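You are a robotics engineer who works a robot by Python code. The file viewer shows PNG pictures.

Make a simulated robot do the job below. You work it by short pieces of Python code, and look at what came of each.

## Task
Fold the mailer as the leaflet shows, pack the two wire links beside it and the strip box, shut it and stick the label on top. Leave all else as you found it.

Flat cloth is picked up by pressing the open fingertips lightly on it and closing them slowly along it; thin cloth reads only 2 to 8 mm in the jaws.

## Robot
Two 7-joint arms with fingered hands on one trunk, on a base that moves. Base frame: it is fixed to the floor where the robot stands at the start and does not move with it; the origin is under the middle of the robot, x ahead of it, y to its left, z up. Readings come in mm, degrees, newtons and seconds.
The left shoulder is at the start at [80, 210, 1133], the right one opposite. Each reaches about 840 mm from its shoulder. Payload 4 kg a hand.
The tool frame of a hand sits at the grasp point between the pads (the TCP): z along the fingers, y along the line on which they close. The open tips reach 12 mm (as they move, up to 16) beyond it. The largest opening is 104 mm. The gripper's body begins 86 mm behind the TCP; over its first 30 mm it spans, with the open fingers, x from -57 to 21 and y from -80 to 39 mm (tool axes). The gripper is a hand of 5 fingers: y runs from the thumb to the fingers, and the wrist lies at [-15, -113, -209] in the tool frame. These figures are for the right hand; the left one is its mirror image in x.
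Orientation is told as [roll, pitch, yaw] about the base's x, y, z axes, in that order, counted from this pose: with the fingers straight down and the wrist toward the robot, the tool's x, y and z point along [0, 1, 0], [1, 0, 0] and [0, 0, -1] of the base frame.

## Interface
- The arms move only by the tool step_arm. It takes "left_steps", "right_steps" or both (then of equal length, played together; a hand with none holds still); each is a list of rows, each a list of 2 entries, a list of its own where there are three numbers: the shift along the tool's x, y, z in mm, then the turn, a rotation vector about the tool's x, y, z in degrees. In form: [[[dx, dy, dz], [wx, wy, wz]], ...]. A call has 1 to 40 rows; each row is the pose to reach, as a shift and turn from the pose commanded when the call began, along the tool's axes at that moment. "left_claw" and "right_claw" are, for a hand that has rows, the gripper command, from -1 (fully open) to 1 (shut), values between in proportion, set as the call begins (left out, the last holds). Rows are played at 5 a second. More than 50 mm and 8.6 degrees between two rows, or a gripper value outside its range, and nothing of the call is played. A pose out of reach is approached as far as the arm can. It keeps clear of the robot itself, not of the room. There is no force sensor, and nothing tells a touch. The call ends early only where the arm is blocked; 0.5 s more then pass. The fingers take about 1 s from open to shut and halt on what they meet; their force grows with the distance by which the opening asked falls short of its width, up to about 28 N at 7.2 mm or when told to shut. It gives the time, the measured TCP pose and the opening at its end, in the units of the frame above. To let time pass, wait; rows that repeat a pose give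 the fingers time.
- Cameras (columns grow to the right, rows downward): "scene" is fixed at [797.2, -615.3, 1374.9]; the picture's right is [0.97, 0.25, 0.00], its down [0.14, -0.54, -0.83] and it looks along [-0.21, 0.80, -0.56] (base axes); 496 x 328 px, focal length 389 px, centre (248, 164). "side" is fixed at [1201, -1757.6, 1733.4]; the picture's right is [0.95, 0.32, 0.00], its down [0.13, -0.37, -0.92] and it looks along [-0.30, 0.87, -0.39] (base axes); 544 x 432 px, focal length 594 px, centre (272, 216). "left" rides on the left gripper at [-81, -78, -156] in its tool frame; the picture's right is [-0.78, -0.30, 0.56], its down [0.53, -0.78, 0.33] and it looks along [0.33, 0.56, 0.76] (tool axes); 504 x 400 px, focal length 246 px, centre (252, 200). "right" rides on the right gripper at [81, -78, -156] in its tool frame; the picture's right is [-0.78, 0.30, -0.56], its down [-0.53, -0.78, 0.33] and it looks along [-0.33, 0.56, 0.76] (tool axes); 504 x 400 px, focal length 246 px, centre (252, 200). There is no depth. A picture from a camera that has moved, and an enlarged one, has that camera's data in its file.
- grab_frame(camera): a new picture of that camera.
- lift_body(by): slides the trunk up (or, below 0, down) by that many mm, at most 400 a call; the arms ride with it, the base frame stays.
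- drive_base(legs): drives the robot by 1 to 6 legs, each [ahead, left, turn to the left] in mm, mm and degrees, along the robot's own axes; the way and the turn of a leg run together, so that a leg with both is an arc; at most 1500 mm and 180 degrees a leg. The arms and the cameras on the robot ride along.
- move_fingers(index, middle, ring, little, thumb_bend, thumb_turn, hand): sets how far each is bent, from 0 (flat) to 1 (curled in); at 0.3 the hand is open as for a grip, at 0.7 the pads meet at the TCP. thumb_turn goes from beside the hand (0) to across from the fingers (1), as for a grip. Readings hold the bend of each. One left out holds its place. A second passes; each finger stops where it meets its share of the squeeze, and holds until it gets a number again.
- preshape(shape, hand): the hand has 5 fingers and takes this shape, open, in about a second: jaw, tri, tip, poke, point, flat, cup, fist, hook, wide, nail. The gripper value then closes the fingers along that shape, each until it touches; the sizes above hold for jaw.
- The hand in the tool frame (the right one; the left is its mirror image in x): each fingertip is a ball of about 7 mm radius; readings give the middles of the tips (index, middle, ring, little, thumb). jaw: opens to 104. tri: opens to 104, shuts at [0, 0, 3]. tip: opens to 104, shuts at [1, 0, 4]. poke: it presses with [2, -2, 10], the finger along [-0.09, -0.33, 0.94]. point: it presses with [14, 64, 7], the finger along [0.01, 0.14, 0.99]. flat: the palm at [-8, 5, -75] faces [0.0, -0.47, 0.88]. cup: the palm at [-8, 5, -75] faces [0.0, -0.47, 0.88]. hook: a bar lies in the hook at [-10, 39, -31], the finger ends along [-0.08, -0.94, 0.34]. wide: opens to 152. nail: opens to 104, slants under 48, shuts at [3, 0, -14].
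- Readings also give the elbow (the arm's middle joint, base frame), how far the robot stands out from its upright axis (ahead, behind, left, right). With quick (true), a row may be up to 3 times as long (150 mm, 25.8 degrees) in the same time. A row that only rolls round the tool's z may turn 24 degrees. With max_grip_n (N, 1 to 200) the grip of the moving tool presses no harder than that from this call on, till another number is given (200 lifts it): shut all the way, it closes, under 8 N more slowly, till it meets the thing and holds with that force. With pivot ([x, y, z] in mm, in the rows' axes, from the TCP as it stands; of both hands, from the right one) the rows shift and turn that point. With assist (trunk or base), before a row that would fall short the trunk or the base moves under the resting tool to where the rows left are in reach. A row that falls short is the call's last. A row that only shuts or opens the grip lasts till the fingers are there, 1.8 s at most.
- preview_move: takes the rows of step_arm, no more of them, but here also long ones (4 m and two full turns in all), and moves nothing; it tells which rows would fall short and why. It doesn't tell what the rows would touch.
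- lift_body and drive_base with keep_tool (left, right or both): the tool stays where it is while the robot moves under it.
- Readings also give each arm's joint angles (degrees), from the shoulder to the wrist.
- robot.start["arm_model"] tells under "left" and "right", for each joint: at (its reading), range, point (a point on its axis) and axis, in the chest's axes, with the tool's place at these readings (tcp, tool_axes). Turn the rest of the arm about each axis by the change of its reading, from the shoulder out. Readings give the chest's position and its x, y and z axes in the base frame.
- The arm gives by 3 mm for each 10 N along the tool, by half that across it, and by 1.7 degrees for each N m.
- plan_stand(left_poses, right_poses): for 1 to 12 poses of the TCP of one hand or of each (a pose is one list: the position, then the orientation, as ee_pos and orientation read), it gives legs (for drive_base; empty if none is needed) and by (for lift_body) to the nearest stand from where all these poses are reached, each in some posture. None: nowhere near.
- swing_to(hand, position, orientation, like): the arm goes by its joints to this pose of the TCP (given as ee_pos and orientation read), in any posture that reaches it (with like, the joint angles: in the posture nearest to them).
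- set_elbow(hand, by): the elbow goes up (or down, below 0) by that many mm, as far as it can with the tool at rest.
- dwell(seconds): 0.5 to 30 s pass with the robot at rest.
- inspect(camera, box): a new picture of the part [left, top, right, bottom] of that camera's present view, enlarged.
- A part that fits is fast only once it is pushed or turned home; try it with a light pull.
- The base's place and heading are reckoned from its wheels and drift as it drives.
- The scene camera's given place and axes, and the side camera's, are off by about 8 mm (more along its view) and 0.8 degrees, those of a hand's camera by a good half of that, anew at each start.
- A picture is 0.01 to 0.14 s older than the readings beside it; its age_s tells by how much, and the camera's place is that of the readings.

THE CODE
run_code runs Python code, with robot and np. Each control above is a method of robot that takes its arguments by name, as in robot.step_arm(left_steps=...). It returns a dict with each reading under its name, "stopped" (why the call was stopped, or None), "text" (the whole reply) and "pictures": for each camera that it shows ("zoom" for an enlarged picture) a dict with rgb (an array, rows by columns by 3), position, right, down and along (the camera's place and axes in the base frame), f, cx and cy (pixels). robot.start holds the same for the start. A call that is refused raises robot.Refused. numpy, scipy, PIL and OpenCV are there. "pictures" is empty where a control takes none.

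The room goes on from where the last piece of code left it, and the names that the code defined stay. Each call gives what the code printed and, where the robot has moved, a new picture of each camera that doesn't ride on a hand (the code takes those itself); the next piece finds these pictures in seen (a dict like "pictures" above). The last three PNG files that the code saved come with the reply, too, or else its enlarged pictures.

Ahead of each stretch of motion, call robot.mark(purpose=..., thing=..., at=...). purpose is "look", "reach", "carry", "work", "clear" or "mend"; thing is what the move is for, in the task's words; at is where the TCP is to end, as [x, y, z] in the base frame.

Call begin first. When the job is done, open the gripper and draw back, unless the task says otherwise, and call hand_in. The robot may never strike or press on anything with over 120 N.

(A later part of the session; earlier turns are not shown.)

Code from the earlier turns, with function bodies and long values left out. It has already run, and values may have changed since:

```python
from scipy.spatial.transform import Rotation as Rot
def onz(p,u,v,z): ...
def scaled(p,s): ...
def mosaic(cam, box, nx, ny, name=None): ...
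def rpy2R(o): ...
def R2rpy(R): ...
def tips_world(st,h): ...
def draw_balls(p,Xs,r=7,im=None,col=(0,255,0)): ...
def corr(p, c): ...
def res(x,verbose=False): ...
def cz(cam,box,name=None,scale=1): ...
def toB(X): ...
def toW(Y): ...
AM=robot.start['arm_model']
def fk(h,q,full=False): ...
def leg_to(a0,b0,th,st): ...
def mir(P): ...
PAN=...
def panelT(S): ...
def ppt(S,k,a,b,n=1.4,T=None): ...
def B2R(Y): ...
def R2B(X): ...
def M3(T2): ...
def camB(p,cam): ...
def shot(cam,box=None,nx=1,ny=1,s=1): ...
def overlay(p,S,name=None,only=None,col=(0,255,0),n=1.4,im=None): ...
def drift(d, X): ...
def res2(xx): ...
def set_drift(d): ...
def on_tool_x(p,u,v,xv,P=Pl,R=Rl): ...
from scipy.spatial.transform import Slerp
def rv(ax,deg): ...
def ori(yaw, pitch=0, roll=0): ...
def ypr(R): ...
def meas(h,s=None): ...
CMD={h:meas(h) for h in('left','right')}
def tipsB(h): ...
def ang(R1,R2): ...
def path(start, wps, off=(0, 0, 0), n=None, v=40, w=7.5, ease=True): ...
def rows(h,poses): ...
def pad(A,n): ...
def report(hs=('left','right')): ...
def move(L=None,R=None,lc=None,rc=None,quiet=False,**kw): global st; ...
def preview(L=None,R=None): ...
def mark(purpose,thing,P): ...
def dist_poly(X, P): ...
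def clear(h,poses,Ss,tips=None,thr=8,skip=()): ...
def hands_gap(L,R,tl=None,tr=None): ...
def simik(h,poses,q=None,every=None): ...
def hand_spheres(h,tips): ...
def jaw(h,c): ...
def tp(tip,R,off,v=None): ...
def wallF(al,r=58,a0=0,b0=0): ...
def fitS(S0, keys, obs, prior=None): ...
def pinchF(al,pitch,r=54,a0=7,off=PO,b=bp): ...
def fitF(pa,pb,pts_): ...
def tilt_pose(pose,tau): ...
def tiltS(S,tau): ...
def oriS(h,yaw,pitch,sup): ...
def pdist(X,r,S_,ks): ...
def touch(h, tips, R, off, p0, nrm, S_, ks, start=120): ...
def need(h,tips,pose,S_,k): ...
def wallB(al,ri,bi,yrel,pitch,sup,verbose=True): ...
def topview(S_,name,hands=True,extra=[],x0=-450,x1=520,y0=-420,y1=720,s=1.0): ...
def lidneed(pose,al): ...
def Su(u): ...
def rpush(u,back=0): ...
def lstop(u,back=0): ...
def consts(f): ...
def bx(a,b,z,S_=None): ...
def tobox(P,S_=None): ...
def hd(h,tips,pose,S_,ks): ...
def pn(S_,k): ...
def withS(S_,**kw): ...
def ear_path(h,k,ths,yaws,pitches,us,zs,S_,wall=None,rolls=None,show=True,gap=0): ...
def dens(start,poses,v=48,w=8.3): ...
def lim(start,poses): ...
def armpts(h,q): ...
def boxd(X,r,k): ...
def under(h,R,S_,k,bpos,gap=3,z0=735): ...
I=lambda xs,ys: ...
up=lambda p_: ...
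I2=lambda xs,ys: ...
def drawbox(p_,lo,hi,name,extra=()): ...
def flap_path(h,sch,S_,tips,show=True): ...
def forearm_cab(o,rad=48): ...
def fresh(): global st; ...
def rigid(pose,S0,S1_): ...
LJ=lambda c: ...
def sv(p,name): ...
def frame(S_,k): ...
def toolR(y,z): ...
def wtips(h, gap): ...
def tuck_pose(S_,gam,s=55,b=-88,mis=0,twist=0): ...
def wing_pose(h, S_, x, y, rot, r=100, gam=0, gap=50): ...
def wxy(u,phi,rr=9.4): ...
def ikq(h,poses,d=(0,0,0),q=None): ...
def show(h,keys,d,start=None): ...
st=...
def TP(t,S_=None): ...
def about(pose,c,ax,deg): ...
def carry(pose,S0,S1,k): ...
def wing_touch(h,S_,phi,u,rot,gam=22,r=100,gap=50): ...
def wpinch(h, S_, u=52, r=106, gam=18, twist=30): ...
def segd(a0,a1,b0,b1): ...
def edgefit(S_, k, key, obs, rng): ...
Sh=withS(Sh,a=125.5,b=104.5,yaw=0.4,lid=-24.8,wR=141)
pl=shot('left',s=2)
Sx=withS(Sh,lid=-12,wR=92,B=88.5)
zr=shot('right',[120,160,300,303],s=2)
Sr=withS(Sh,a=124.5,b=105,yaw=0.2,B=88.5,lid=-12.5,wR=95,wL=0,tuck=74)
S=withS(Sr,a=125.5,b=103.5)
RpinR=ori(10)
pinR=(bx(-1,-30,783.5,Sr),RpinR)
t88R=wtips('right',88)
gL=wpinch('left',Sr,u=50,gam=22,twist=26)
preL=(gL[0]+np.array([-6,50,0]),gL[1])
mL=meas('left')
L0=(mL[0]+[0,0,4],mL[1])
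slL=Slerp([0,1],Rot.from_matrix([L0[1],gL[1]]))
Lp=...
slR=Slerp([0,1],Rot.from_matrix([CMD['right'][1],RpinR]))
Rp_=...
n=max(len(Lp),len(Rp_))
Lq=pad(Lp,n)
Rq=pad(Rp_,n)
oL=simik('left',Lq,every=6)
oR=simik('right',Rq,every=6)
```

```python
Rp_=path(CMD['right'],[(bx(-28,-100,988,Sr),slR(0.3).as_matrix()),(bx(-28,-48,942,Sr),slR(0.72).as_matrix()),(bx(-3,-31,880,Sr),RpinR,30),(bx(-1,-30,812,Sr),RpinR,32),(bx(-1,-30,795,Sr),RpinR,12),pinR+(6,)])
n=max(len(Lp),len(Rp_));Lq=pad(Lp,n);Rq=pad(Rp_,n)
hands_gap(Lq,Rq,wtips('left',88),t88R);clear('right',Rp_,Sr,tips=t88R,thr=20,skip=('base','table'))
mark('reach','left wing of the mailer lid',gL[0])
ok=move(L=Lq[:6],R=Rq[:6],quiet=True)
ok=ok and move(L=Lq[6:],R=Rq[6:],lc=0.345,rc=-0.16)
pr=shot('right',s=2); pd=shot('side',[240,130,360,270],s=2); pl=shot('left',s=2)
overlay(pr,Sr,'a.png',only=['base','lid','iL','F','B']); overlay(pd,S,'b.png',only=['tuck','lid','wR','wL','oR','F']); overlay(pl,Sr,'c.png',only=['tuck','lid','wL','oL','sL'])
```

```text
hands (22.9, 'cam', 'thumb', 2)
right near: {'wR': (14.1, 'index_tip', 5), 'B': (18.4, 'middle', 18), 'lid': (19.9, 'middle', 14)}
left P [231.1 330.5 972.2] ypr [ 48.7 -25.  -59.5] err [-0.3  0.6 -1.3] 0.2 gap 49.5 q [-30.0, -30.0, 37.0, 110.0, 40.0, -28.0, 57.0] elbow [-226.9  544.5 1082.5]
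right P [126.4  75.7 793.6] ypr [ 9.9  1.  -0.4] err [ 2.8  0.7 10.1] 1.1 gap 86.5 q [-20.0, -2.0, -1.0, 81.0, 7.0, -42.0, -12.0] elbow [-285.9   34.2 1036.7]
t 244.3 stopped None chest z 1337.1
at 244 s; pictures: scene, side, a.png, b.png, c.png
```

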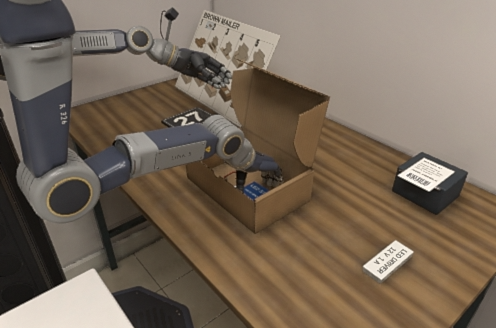

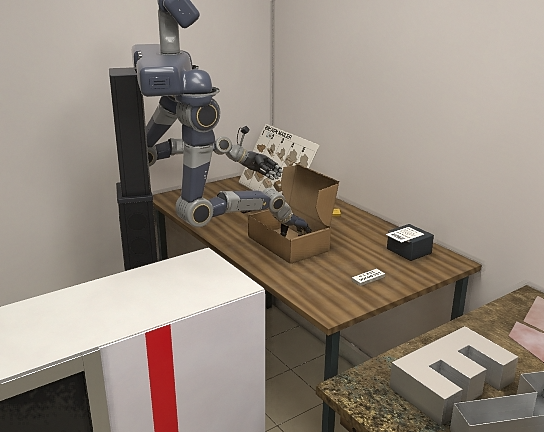

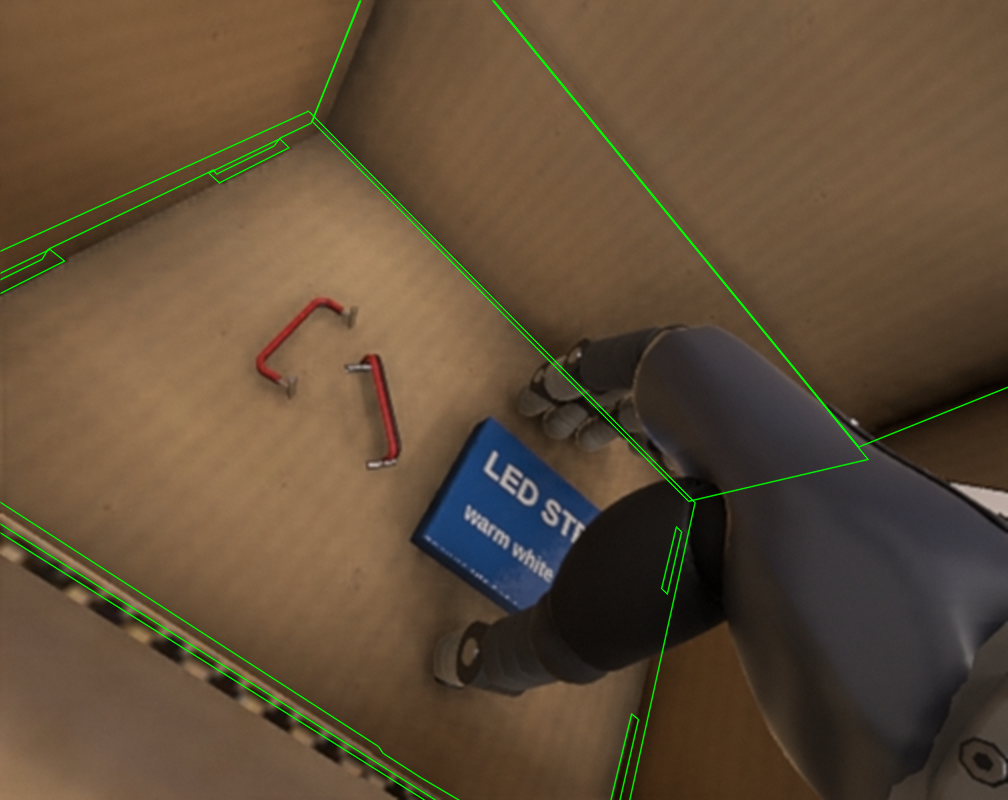

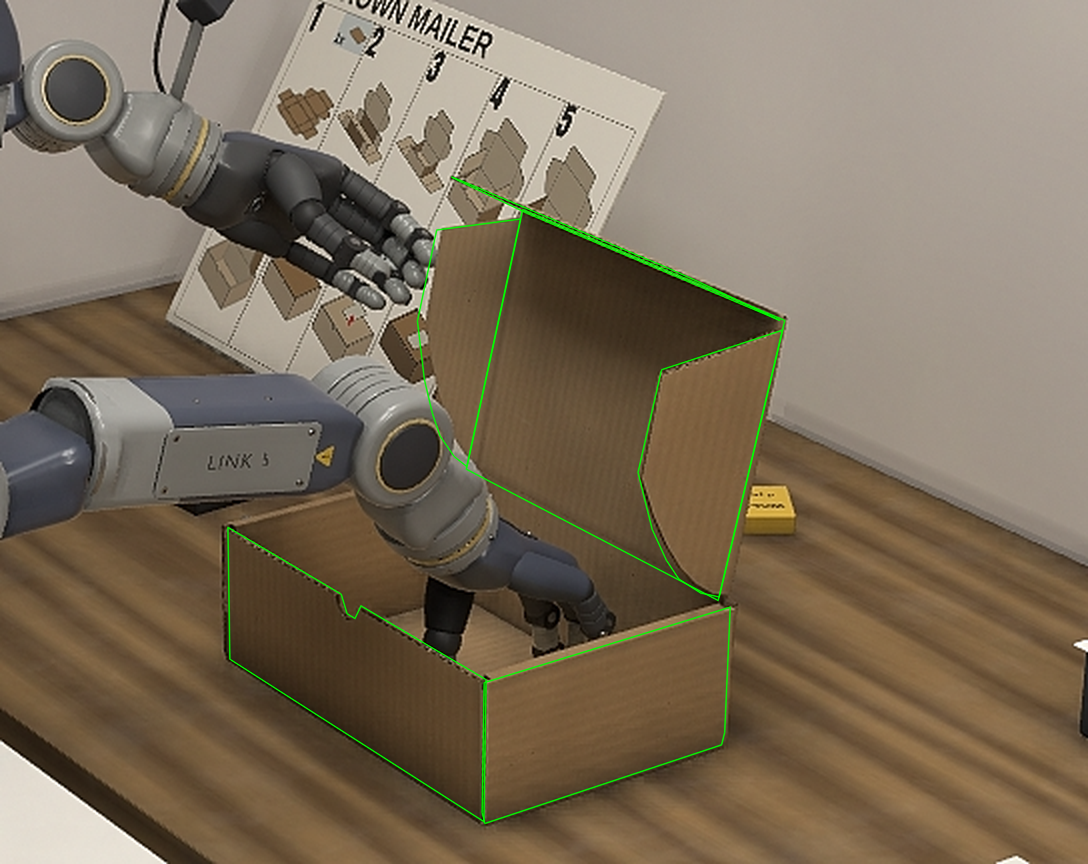

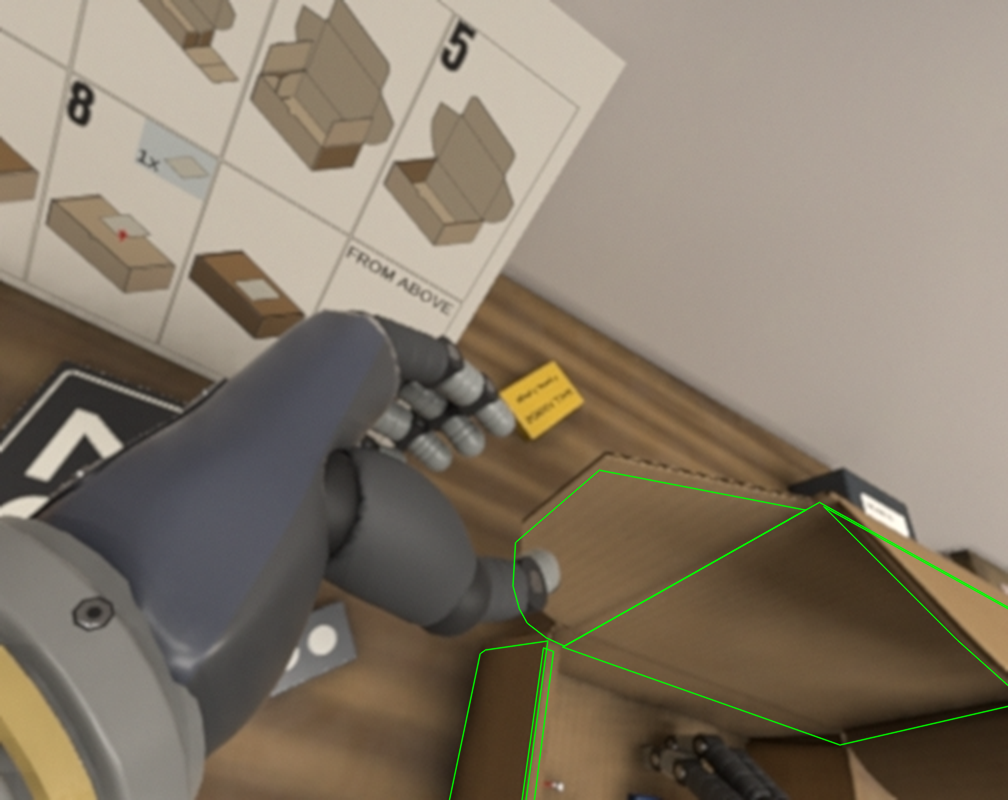

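```python
Sl=fitS(withS(Sr),['lid','wL'],[(pl,'wL',308,200,608,457),(pl,'lid',342,122,826,496),(pl,'wL',248,200,522,524)])
Sl=withS(Sl)
GL=16
g0=wpinch('left',Sl,u=50,gam=GL,twist=26)
A=path(CMD['left'],[(g0[0]+[-2,24,0],g0[1],22),(g0[0],g0[1],14)])
w0=Sl['wL'];l0=Sl['lid']
pf=[(l0,w0+5,28),(l0,w0+11,30),(-13,15,30),(-13,22,30),(-13,29,30),(-13,37,29),(-13,46,21),(-13,56,11),(-13,66,1),(-13,76,-9)]
SSl=[withS(Sl,lid=l,wL=w) for l,w,t in pf];Bl=[wpinch('left',s_,u=50,gam=GL,twist=p[2]) for s_,p in zip(SSl,pf)]
Rf=Bl[-1][1];t22=wtips('left',22);nm,C,r=hand_spheres('left',t22);sel=np.array([n.split('_')[0] in('index','middle','ring','little') for n in nm])
B2=[];SS2=[withS(Sl,lid=-13,wL=w) for w in (86,95,103)]
for s_ in SS2:
    P=ppt(s_,'wL',174.3+111,122+48,0)-Rf@t22[0];nr=-frame(s_,'wL')[2];d=40
    for it in range(60):
        e=pdist(P+nr*d+C[sel]@Rf.T,r[sel],s_,['wL'])
        if e<0.05:break
        d-=e
    B2.append((P+nr*d,Rf)); print(s_['wL'],round(d,1),'thumb clr',round(pdist(P+nr*d+C[~sel]@Rf.T,r[~sel],s_,['tuck','lid','wL']),1))
allp=A+dens(g0,Bl)+B2
o=simik('left',allp,every=3); hands_gap(allp,[meas('right')]*len(allp),t22,None)
clear('left',Bl+B2,SSl+SS2,tips=t22,thr=25,skip=('wL',))
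orr=ikq('right',[meas('right')]);print([round(segd(x[1],x[2],orr[0][1],orr[0][2])) for x in o])
preview(L=allp,R=[CMD['right']])
```

```text
{'a': 124.5, 'b': 105, 'yaw': 0.2, 'F': 90, 'B': 88.5, 'lid': -12.8, 'wL': -6.2, 'eBL': 89.6, 'eFL': 90.0, 'eBR': 90, 'eFR': 90, 'oR': 90, 'sR': 90, 'iR': 90, 'oL': 90, 'sL': 90, 'iL': 90, 'dz': 0, 'roll': 0, 'wR': 95, 'tuck': 74} res [10.5, 8.7, 5.4]
86 8.5 thumb clr 17.4
95 8.4 thumb clr 13.9
103 8.4 thumb clr 9.9
left 0 q [-40.0, -29.0, 42.0, 104.0, 54.0, -23.0, 49.0] elb [-204.4  560.1 1080.9] wr [  77.7  457.8 1062.4] e 0.0
left 3 q [-22.0, -23.0, 23.0, 107.0, 27.0, -22.0, 67.0] elb [-220.2  516.9 1069.1] wr [  61.3  411.4 1062.6] e 0.0
left 6 q [27.0, -28.0, -24.0, 111.0, -31.0, -23.0, 104.0] elb [-272.8  420.4 1081.9] wr [  17.3  341.9 1074.7] e 0.0
left 9 q [66.0, -53.0, -50.0, 105.0, -106.0, -21.0, 150.0] elb [-295.4  263.  1166.3] wr [  -7.5  247.5 1081.2] e 0.0
left 12 q [63.0, -53.0, -54.0, 104.0, -111.0, -29.0, 156.0] elb [-306.8  276.1 1166.2] wr [ -22.2  223.7 1085. ] e 0.0
left 15 q [62.0, -53.0, -59.0, 100.0, -115.0, -36.0, 160.0] elb [-310.1  280.4 1166.1] wr [ -34.   191.4 1087.5] e 0.001
left 16 q [62.0, -53.0, -60.0, 99.0, -116.0, -37.0, 160.0] elb [-308.5  279.1 1165.5] wr [ -34.   184.6 1087.5] e 0.001
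hands (57.2, 'cuff', 'cam', 16)
left near: {}
[425, 414, 402, 377, 348, 328, 309, 280, 250, 220, 211, 205, 199, 191, 177, 170, 164]
every row is in reach
left fingertips at the last pose, as now bent (base frame): [[539.0, 261.0, 987.0], [533.0, 255.0, 972.0], [523.0, 249.0, 959.0], [508.0, 241.0, 952.0], [570.0, 205.0, 988.0]]
right fingertips at the last pose, as now bent (base frame): [[644.0, 154.0, 779.0], [658.0, 145.0, 779.0], [674.0, 140.0, 783.0], [689.0, 134.0, 799.0], [604.0, 58.0, 780.0]]
at 244 s; pictures: scene, side
```

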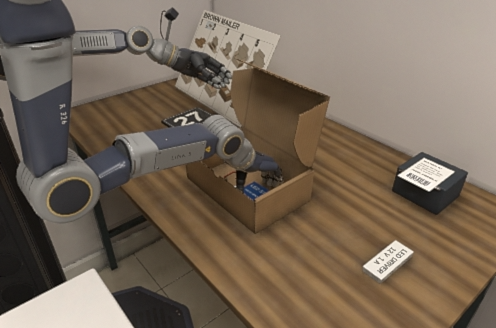

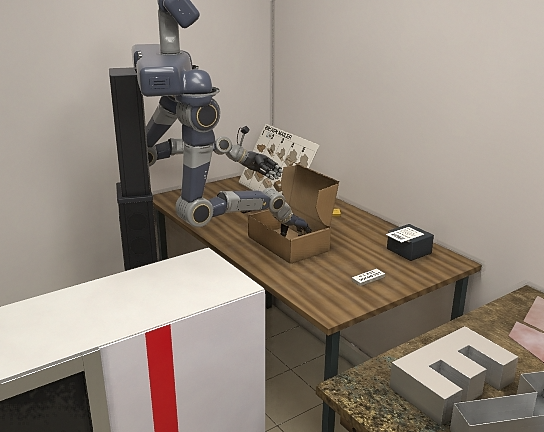

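```python
def planL(GL):
    g0=wpinch('left',Sl,u=50,gam=GL,twist=26)
    A=path(CMD['left'],[(g0[0]+[-2,24,0],g0[1],22),(g0[0],g0[1],14)])
    Bl=[wpinch('left',s_,u=50,gam=GL,twist=p[2]) for s_,p in zip(SSl,pf)]
    Rf=Bl[-1][1];B2=[]
    for s_ in SS2:
        P=ppt(s_,'wL',174.3+111,122+47,0)-Rf@t22[0];nr=-frame(s_,'wL')[2];d=40
        for it in range(60):
            e=pdist(P+nr*d+C[sel]@Rf.T,r[sel],s_,['wL'])
            if e<0.05:break
            d-=e
        B2.append((P+nr*d,Rf))
    return g0,A,dens(g0,Bl),B2
for GL in (24,30):
    g0,A,Bl,B2=planL(GL);allp=A+Bl+B2;print(GL);o=simik('left',allp,every=3); hands_gap(allp,[meas('right')]*len(allp),t22,None)
    clear('left',B2,SS2,tips=t22,thr=25,skip=('wL',))
```

```text
24
left 0 q [-37.0, -25.0, 43.0, 107.0, 43.0, -33.0, 52.0] elb [-201.7  540.1 1070.9] wr [  85.4  451.6 1083.4] e 0.0
left 3 q [-28.0, -21.0, 28.0, 110.0, 17.0, -33.0, 73.0] elb [-205.4  518.  1064.1] wr [  71.8  404.2 1089.4] e 0.001
left 6 q [-7.0, -21.0, -4.0, 114.0, -32.0, -44.0, 115.0] elb [-225.4  490.2 1064.1] wr [  30.1  336.2 1100.9] e 0.0
left 9 q [-5.0, -12.0, -27.0, 108.0, -59.0, -77.0, 142.0] elb [-180.1  471.8 1046.7] wr [   6.8  244.2 1107. ] e 0.0
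left 12 q [-7.0, -9.0, -32.0, 106.0, -60.0, -84.0, 145.0] elb [-163.8  468.4 1043.1] wr [  -7.7  220.6 1110.8] e 0.0
left 15 q [-10.0, -3.0, -37.0, 103.0, -59.0, -92.0, 149.0] elb [-133.5  456.3 1038.3] wr [ -19.1  188.6 1113.5] e 0.0
left 16 q [-10.0, -1.0, -38.0, 102.0, -58.0, -94.0, 150.0] elb [-126.1  452.5 1037.7] wr [ -19.2  182.  1113.5] e 0.001
hands (72.5, 'cuff', 'cam', 16)
left near: {}
30
left 0 q [-34.0, -24.0, 42.0, 109.0, 37.0, -37.0, 55.0] elb [-203.8  532.3 1068.5] wr [  84.   449.3 1093.8] e 0.0
left 3 q [-37.0, -17.0, 42.0, 108.0, 30.0, -44.0, 56.0] elb [-181.5  511.1 1055.2] wr [ 100.4  418.2 1103.2] e 0.0
left 6 q [-25.0, -19.0, 14.0, 115.0, -18.0, -49.0, 103.0] elb [-198.2  508.6 1059. ] wr [  50.5  349.8 1116.4] e 0.0
left 9 q [-25.0, -12.0, -3.0, 112.0, -46.0, -74.0, 130.0] elb [-169.6  488.9 1047.4] wr [  23.7  271.7 1123.8] e 0.001
left 12 q [-28.0, -5.0, -10.0, 108.0, -52.0, -89.0, 138.0] elb [-143.1  469.1 1040.4] wr [   9.1  224.9 1127.6] e 0.001
left 15 q [-32.0, -1.0, -14.0, 105.0, -53.0, -96.0, 142.0] elb [-124.7  452.4 1037.6] wr [  -5.4  192.9 1131.4] e 0.0
left 17 q [-33.0, 2.0, -15.0, 103.0, -53.0, -98.0, 143.0] elb [-116.1  442.3 1036.9] wr [  -6.7  178.8 1131.9] e 0.001
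hands (83.9, 'cuff', 'cam', 17)
left near: {}
at 244 s; pictures: none, as the robot has not moved
```

```python
GL=26
g0,A,Bl,B2=planL(GL)
ok=move(L=A,R=[CMD['right']],quiet=True)
ok=ok and move(L=[g0]*2,R=[CMD['right']],lc=1,quiet=True); print(st['left_finger_gap'],st['left_fingertips'])
if ok and st['left_finger_gap']<7:
    mark('work','left wing of the mailer lid',B2[-1][0])
    ok=move(L=Bl,R=[CMD['right']])
    pl0=shot('left',s=2); overlay(pl0,SSl[-1],'c.png',only=['tuck','lid','wL'])
pd=shot('side',[240,130,360,270],s=2); overlay(pd,withS(S,lid=-13,wL=76),'b.png',only=['tuck','lid','wR','wL','oR','F'])
```

```text
0.0 [[-4.0, 3.4, 3.1], [11.0, 4.9, 4.0], [26.4, 7.7, 0.6], [43.4, 3.2, -12.2], [-0.8, -8.1, 2.6]]
left P [190.3 243.7 983.9] ypr [ 74.1  -8.  -50.3] err [-0.   3.3 -2. ] 0.5 gap 0.0 q [-15.0, -6.0, -27.0, 106.0, -58.0, -89.0, 144.0] elbow [-151.1  468.  1040.5]
right P [130.   76.  793.1] ypr [10.   1.  -0.2] err [6.4 1.  9.6] 1.0 gap 88.7 q [-20.0, -2.0, -1.0, 81.0, 8.0, -42.0, -13.0] elbow [-282.1   34.1 1036.5]
t 250.7 stopped None chest z 1336.7
at 251 s; pictures: scene, side, c.png, b.png
```

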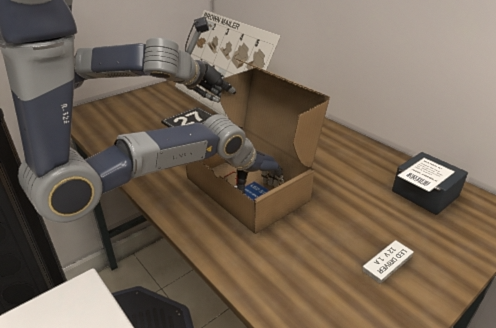

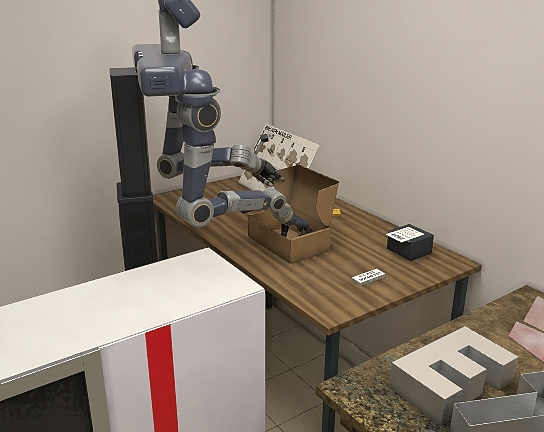

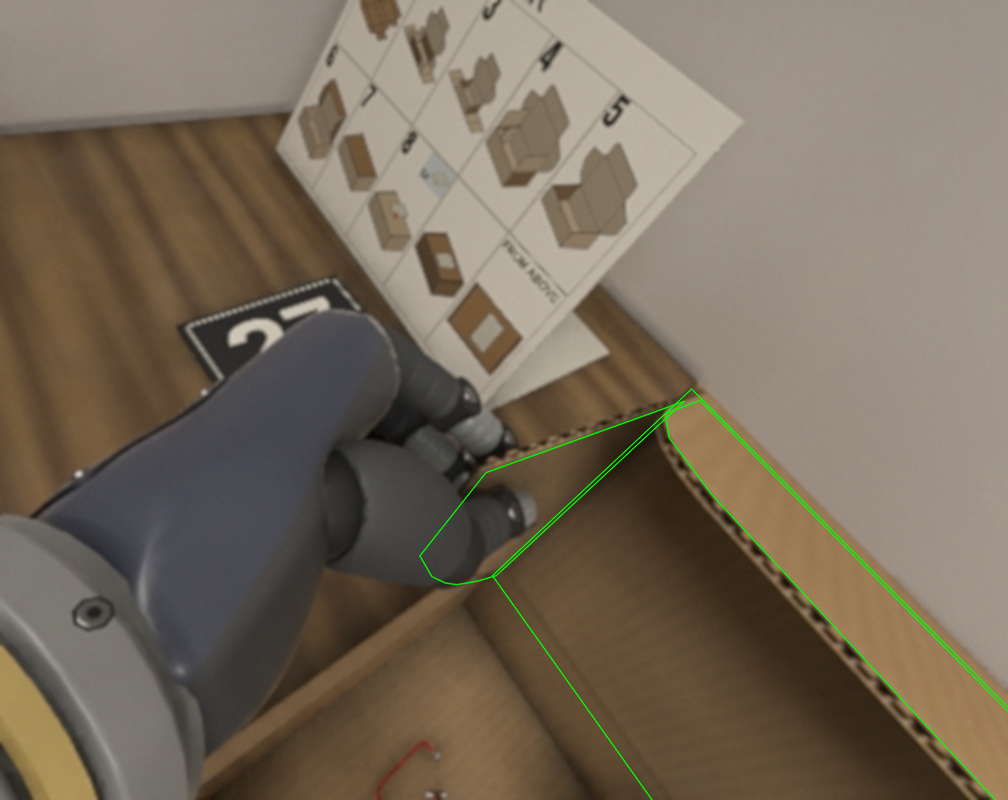

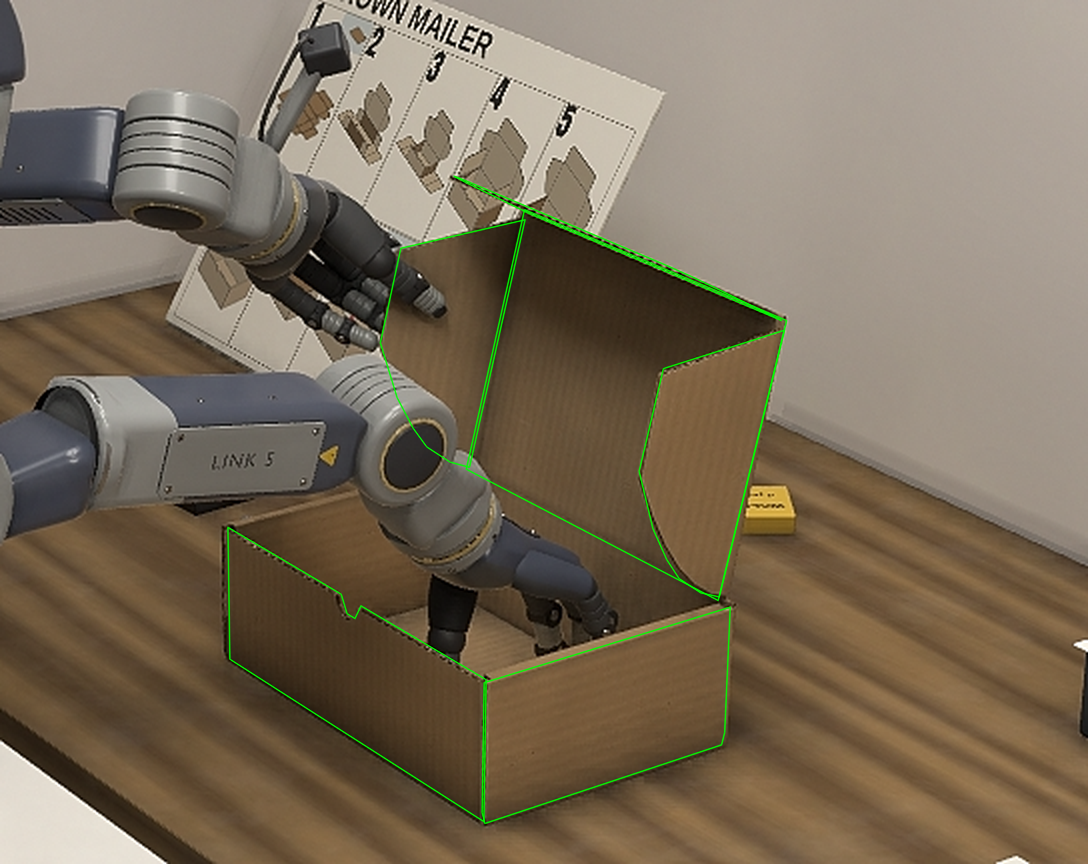

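```python
Sl=withS(Sl,lid=-13.2,wL=68)
c_pre,Sx,d=wing_touch('left',Sl,66,58,12,gam=22)
nO=-frame(Sx,'wL')[2];euL=frame(Sx,'wL')[1]
c_pre=(c_pre[0]+nO*9,c_pre[1])
th=wtips('left',50)[4]
slC=Slerp([0,1],Rot.from_matrix([B2[-1][1],c_pre[1]]))
def thp(u,n,R,r_=104): return (ppt(withS(Sl,wL=68),'wL',174.3+r_,122+u,n)-R@th,R)
Tr=path(B2[-1],[thp(64,34,slC(0.04).as_matrix())+(20,),thp(96,16,slC(0.25).as_matrix())+(24,),thp(94,-22,slC(0.6).as_matrix(),102)+(24,),c_pre+(22,)],off=th)
t50L=wtips('left',50);nm,C,r=hand_spheres('left',t50L)
for p,R in Tr: print(np.round(tobox(p,Sl)).tolist(),[round(pdist(p+C@R.T,r,withS(Sl,wL=w),['wL']),1) for w in (62,68,74)],round(pdist(p+C@R.T,r,Sl,['lid','tuck']),1))
o=simik('left',B2+Tr,every=3); hands_gap(Tr,[meas('right')]*len(Tr),t50L,None)
```

```text
[58.0, 123.0, 987.0] [np.float64(-3.4), np.float64(2.5), np.float64(7.6)] 42.3
[57.0, 141.0, 986.0] [np.float64(12.2), np.float64(18.8), np.float64(22.4)] 54.0
[50.0, 158.0, 988.0] [np.float64(23.4), np.float64(16.4), np.float64(8.3)] 68.4
[41.0, 172.0, 990.0] [np.float64(21.3), np.float64(15.4), np.float64(12.2)] 81.9
[47.0, 186.0, 988.0] [np.float64(14.8), np.float64(13.7), np.float64(15.3)] 86.4
[56.0, 197.0, 985.0] [np.float64(14.0), np.float64(17.2), np.float64(22.9)] 88.8
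[66.0, 198.0, 982.0] [np.float64(12.4), np.float64(18.1), np.float64(25.3)] 83.4
[76.0, 193.0, 978.0] [np.float64(9.3), np.float64(16.8), np.float64(24.9)] 73.7
[88.0, 186.0, 974.0] [np.float64(8.5), np.float64(16.2), np.float64(23.6)] 62.1
[101.0, 172.0, 971.0] [np.float64(5.4), np.float64(11.5), np.float64(17.4)] 47.4
left 0 q [-16.0, -3.0, -30.0, 104.0, -57.0, -93.0, 146.0] elb [-133.   458.8 1038.1] wr [ -14.   195.  1119.4] e 0.0
left 3 q [-16.0, -5.0, -29.0, 106.0, -57.0, -91.0, 145.0] elb [-141.8  464.4 1039.4] wr [ -15.6  203.3 1118.5] e 0.0
left 6 q [-14.0, -27.0, -16.0, 120.0, -54.0, -61.0, 135.0] elb [-237.7  521.4 1078.7] wr [ -33.8  304.4 1120. ] e 0.0
left 9 q [-31.0, -36.0, 21.0, 119.0, -9.0, -30.0, 106.0] elb [-238.1  575.6 1104.8] wr [  11.9  408.8 1100.6] e 0.001
left 12 q [-75.0, -47.0, 50.0, 104.0, 29.0, -12.0, 94.0] elb [-107.1  661.1 1142.8] wr [  93.2  448.6 1071.6] e 0.0
hands (86.3, 'cuff', 'cam', 0)
at 251 s; pictures: none, as the robot has not moved
```

```python
profC=[(66,58,12),(78,57,8),(90,56,4),(103,56,5),(115,56,9),(126,56,15),(136,56,21),(144,56,26)]
fs=np.array([not n.startswith('thumb') for n in nm])
for gam in (22,30):
    WL=[wing_touch('left',Sl,*p,gam=gam,r=104) for p in profC]
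    for (pz_,Sx,d),p in zip(WL,profC):
        X=pz_[0]+C@pz_[1].T;Tl=panelT(Sx)['lid'];D=dist_poly((X-Tl[1])@Tl[0],PAN['lid'][3])-r;j=np.where(fs,D,99).argmin()
        tl=(pz_[0]+t50L@pz_[1].T-Tl[1])@Tl[0]-[174.3,122,0]
        print(gam,p,'clr',round(D[j],1),nm[j],'index',np.round(tl[0]).tolist(),'middle',np.round(tl[1]).tolist(),'thumb',np.round(tl[4]).tolist())
    cp=(WL[0][0][0]+nO*9,WL[0][0][1]);slC=Slerp([0,1],Rot.from_matrix([B2[-1][1],cp[1]]))
    Tr=path(B2[-1],[thp(64,34,slC(0.04).as_matrix())+(20,),thp(96,16,slC(0.25).as_matrix())+(24,),thp(94,-22,slC(0.6).as_matrix(),102)+(24,),cp+(22,)],off=th)
    o=simik('left',B2+Tr+[w[0] for w in WL],every=4)
```

```text
22 (66, 58, 12) clr 38.4 index_tip index [109.0, 43.0, -15.0] middle [93.0, 49.0, -14.0] thumb [104.0, 32.0, 49.0]
22 (78, 57, 8) clr 22.3 index_tip index [109.0, 28.0, -11.0] middle [93.0, 33.0, -10.0] thumb [104.0, 21.0, 54.0]
22 (90, 56, 4) clr 6.9 index_tip index [109.0, 11.0, -10.0] middle [93.0, 17.0, -9.0] thumb [104.0, 9.0, 56.0]
22 (103, 56, 5) clr 0.3 index_tip index [109.0, -0.0, -9.0] middle [93.0, 5.0, -8.0] thumb [104.0, -3.0, 57.0]
22 (115, 56, 9) clr 0.7 middle_tip index [109.0, -8.0, -10.0] middle [93.0, -2.0, -9.0] thumb [104.0, -15.0, 55.0]
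22 (126, 56, 15) clr 2.4 ring_tip index [109.0, -11.0, -13.0] middle [93.0, -5.0, -11.0] thumb [104.0, -25.0, 51.0]
22 (136, 56, 21) clr 3.2 ring_tip index [109.0, -13.0, -16.0] middle [93.0, -7.0, -14.0] thumb [104.0, -34.0, 46.0]
22 (144, 56, 26) clr 4.8 ring_tip index [109.0, -13.0, -19.0] middle [93.0, -8.0, -17.0] thumb [104.0, -40.0, 41.0]
left 0 q [-16.0, -3.0, -30.0, 104.0, -57.0, -93.0, 146.0] elb [-133.   458.8 1038.1] wr [ -14.   195.  1119.4] e 0.0
left 4 q [-14.0, -10.0, -27.0, 109.0, -58.0, -86.0, 143.0] elb [-163.   476.7 1043.9] wr [ -16.5  224.9 1118.1] e 0.0
left 8 q [-21.0, -35.0, 8.0, 122.0, -26.0, -37.0, 116.0] elb [-256.   551.6 1101.5] wr [  -7.6  382.4 1108.2] e 0.0
left 12 q [-75.0, -48.0, 50.0, 105.0, 30.0, -12.0, 94.0] elb [-106.5  661.7 1143.6] wr [  94.3  448.6 1075.5] e 0.0
left 16 q [-85.0, -47.0, 53.0, 103.0, 33.0, -11.0, 93.0] elb [ -68.1  654.  1139.6] wr [ 105.8  418.1 1072.5] e 0.0
left 20 q [-47.0, -19.0, 28.0, 108.0, -12.0, -34.0, 107.0] elb [-164.4  531.5 1058.1] wr [  60.4  333.7 1084.5] e 0.0
30 (66, 58, 12) clr 37.8 index_tip index [109.0, 42.0, -16.0] middle [94.0, 50.0, -14.0] thumb [104.0, 32.0, 49.0]
30 (78, 57, 8) clr 21.7 index_tip index [109.0, 27.0, -12.0] middle [94.0, 35.0, -10.0] thumb [104.0, 21.0, 54.0]
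30 (90, 56, 4) clr 6.4 index_tip index [109.0, 11.0, -10.0] middle [94.0, 19.0, -9.0] thumb [104.0, 9.0, 56.0]
30 (103, 56, 5) clr 0.4 index_tip index [109.0, -1.0, -9.0] middle [94.0, 7.0, -8.0] thumb [104.0, -3.0, 57.0]
30 (115, 56, 9) clr 0.5 middle_tip index [109.0, -8.0, -10.0] middle [94.0, -0.0, -9.0] thumb [104.0, -15.0, 55.0]
30 (126, 56, 15) clr 2.5 middle_tip index [109.0, -12.0, -13.0] middle [94.0, -4.0, -11.0] thumb [104.0, -25.0, 51.0]
30 (136, 56, 21) clr 3.3 ring_tip index [109.0, -13.0, -17.0] middle [94.0, -6.0, -14.0] thumb [104.0, -34.0, 46.0]
30 (144, 56, 26) clr 4.1 ring_tip index [109.0, -14.0, -20.0] middle [94.0, -7.0, -16.0] thumb [104.0, -40.0, 41.0]
left 0 q [-16.0, -3.0, -30.0, 104.0, -57.0, -93.0, 146.0] elb [-133.   458.8 1038.1] wr [ -14.   195.  1119.4] e 0.0
left 4 q [-14.0, -10.0, -27.0, 109.0, -58.0, -86.0, 143.0] elb [-162.4  476.3 1043.7] wr [ -16.1  224.6 1118.8] e 0.0
left 8 q [-19.0, -33.0, 7.0, 123.0, -22.0, -42.0, 108.0] elb [-252.5  541.4 1094.6] wr [  -2.   377.2 1119.7] e 0.0
left 12 q [-65.0, -34.0, 56.0, 108.0, 42.0, -34.0, 64.0] elb [-144.8  607.2 1095. ] wr [ 103.5  437.8 1101.5] e 0.0
left 16 q [-74.0, -31.0, 60.0, 106.0, 45.0, -35.0, 61.0] elb [-119.1  596.9 1085.8] wr [ 113.7  407.1 1098.9] e 0.0
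left 20 q [-53.0, -15.0, 35.0, 110.0, -7.0, -46.0, 98.0] elb [-150.   517.6 1051.2] wr [  72.2  323.7 1109.8] e 0.0
at 251 s; pictures: none, as the robot has not moved
```

```python
ok=move(L=B2,R=[CMD['right']],lc=0.71,quiet=True)
pl0=shot('left',s=2); overlay(pl0,SS2[-1],'c.png',only=['tuck','lid','wL'])
mark('reach','left wing of the mailer lid',cp[0])
ok=ok and move(L=Tr,R=[CMD['right']],lc=0.345)
pl=shot('left',s=2); overlay(pl,Sl,'a.png',only=['tuck','lid','wL','oL','sL'])
pd=shot('side',[240,130,360,270],s=2); overlay(pd,withS(S,lid=-13,wL=68),'b.png',only=['tuck','lid','wR','wL','oR','F']); print(st['left_fingertips'])
```

```text
left P [227.4 276.5 974.3] ypr [ 32.9 -24.4 -54.4] err [ 1.2 -0.7 -0.5] 0.5 gap 50.2 q [-69.0, -39.0, 56.0, 108.0, 39.0, -30.0, 72.0] elbow [-131.8  627.4 1110. ]
right P [129.5  75.3 794.5] ypr [ 9.8  1.  -0.2] err [ 5.9  0.3 11. ] 1.0 gap 88.0 q [-20.0, -1.0, -1.0, 81.0, 7.0, -42.0, -12.0] elbow [-282.5   34.7 1037.7]
t 255.1 stopped None chest z 1334.9
[[-5.7, 32.3, 4.2], [11.0, 32.0, 3.7], [27.5, 32.1, 0.0], [42.4, 33.8, -11.8], [-0.1, -32.9, 1.9]]
at 255 s; pictures: scene, side, c.png, a.png, b.png
```

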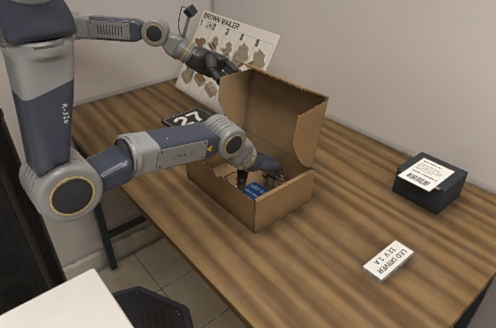

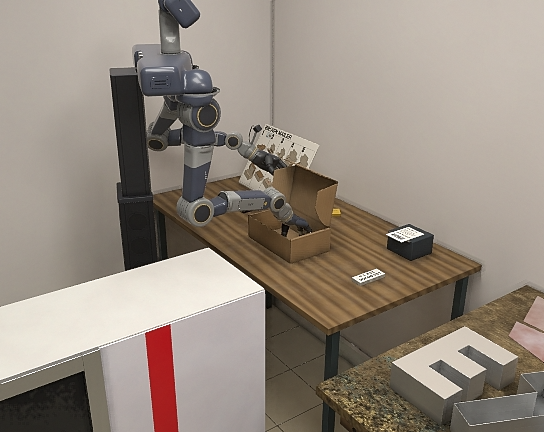

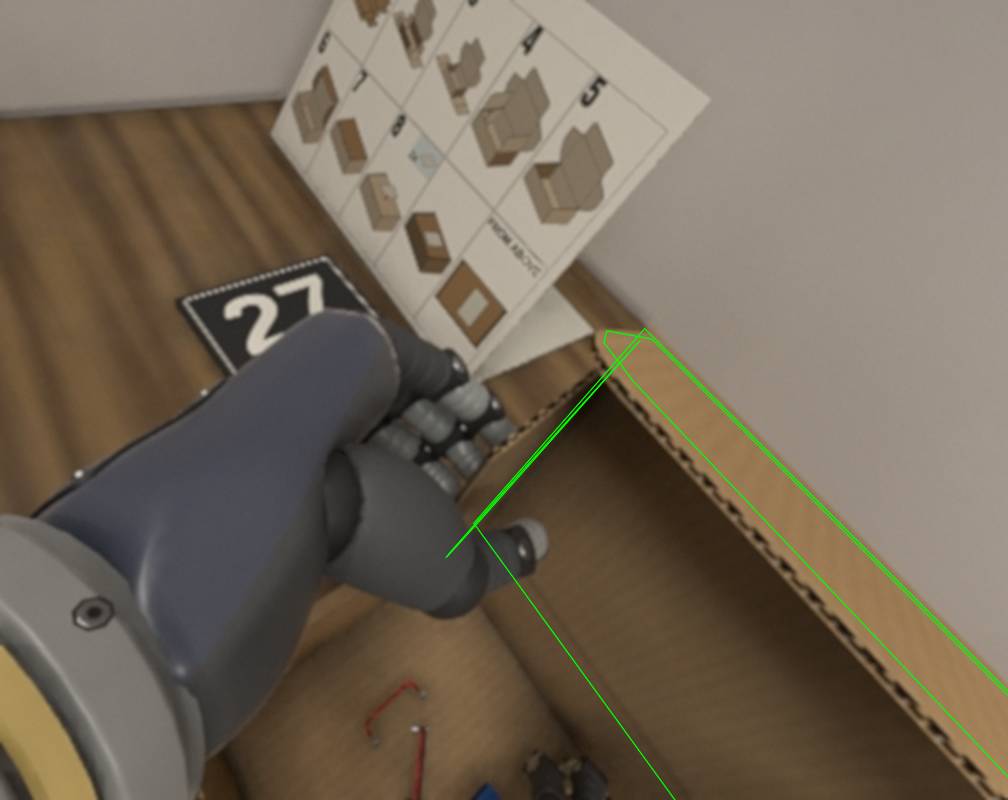

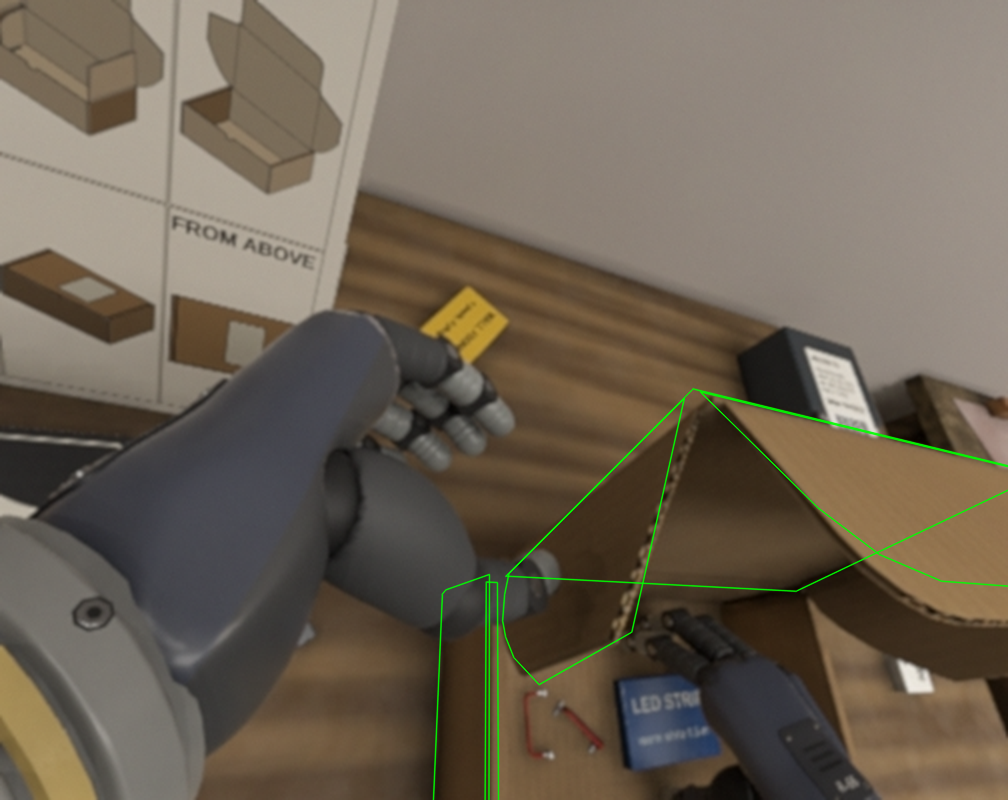

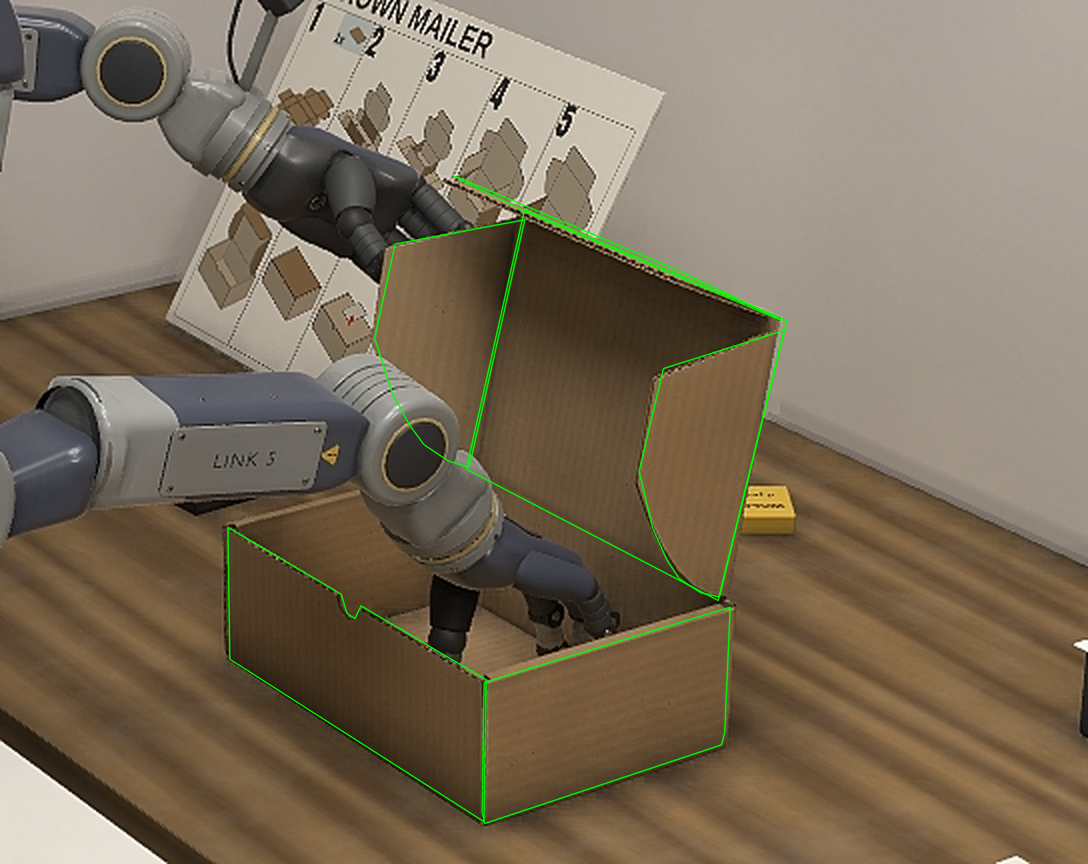

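```python
Sl=fitS(withS(Sl,wL=62),['b','lid','wL'],[(pl,'lid',342,122,712,398,0),(pl,'wL',308,200,619,637,0),(pl,'wL',248,200,527,676,0),(pl,'wL',336,124,701,409,0)],prior={'lid':(-11.7,0.5)})
overlay(pl,Sl,'c.png',only=['tuck','lid','wL','oL','sL'])
profC=[(Sl['wL']+2,57,12),(77,55,8),(90,54,4),(103,54,5),(115,55,9),(126,56,15),(136,56,21),(144,56,26)]
WL=[wing_touch('left',Sl,*p,gam=30,r=104) for p in profC]
mark('work','left wing of the mailer lid',WL[-1][0][0])
ok=move(L=dens(CMD['left'],[w[0] for w in WL[:6]]),R=[CMD['right']])
pl=shot('left',s=2); overlay(pl,WL[5][1],'a.png',only=['tuck','lid','wL','oL','sL'])
pd=shot('side',[240,130,360,270],s=2); overlay(pd,withS(S,lid=-11.7,wL=126),'b.png',only=['tuck','lid','wR','wL','oR','F']); print(st['left_fingertips'])
```

```text
{'a': 124.5, 'b': 97.9, 'yaw': 0.2, 'F': 90, 'B': 88.5, 'lid': -11.7, 'wL': 60.9, 'eBL': 89.6, 'eFL': 90.0, 'eBR': 90, 'eFR': 90, 'oR': 90, 'sR': 90, 'iR': 90, 'oL': 90, 'sL': 90, 'iL': 90, 'dz': 0, 'roll': 0, 'wR': 95, 'tuck': 74} res [1.4, 7.0, 2.4, 3.9]
left P [216.5 206.9 975.6] ypr [ 33.8 -22.  -54.5] err [-1.4  0.9 -0.8] 0.1 gap 49.9 q [-63.0, -23.0, 46.0, 110.0, 13.0, -38.0, 83.0] elbow [-142.4  556.7 1063.7]
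right P [129.2  75.2 794.7] ypr [ 9.7  1.1 -0.2] err [ 5.6  0.2 11.2] 1.2 gap 88.9 q [-20.0, -2.0, -1.0, 81.0, 7.0, -42.0, -12.0] elbow [-283.2   32.9 1036.5]
t 256.9 stopped None chest z 1337.5
[[-5.7, 32.3, 4.2], [11.0, 32.0, 3.7], [26.7, 32.7, -0.6], [42.4, 33.8, -11.8], [-0.1, -32.9, 1.9]]
at 257 s; pictures: scene, side, c.png, a.png, b.png
```

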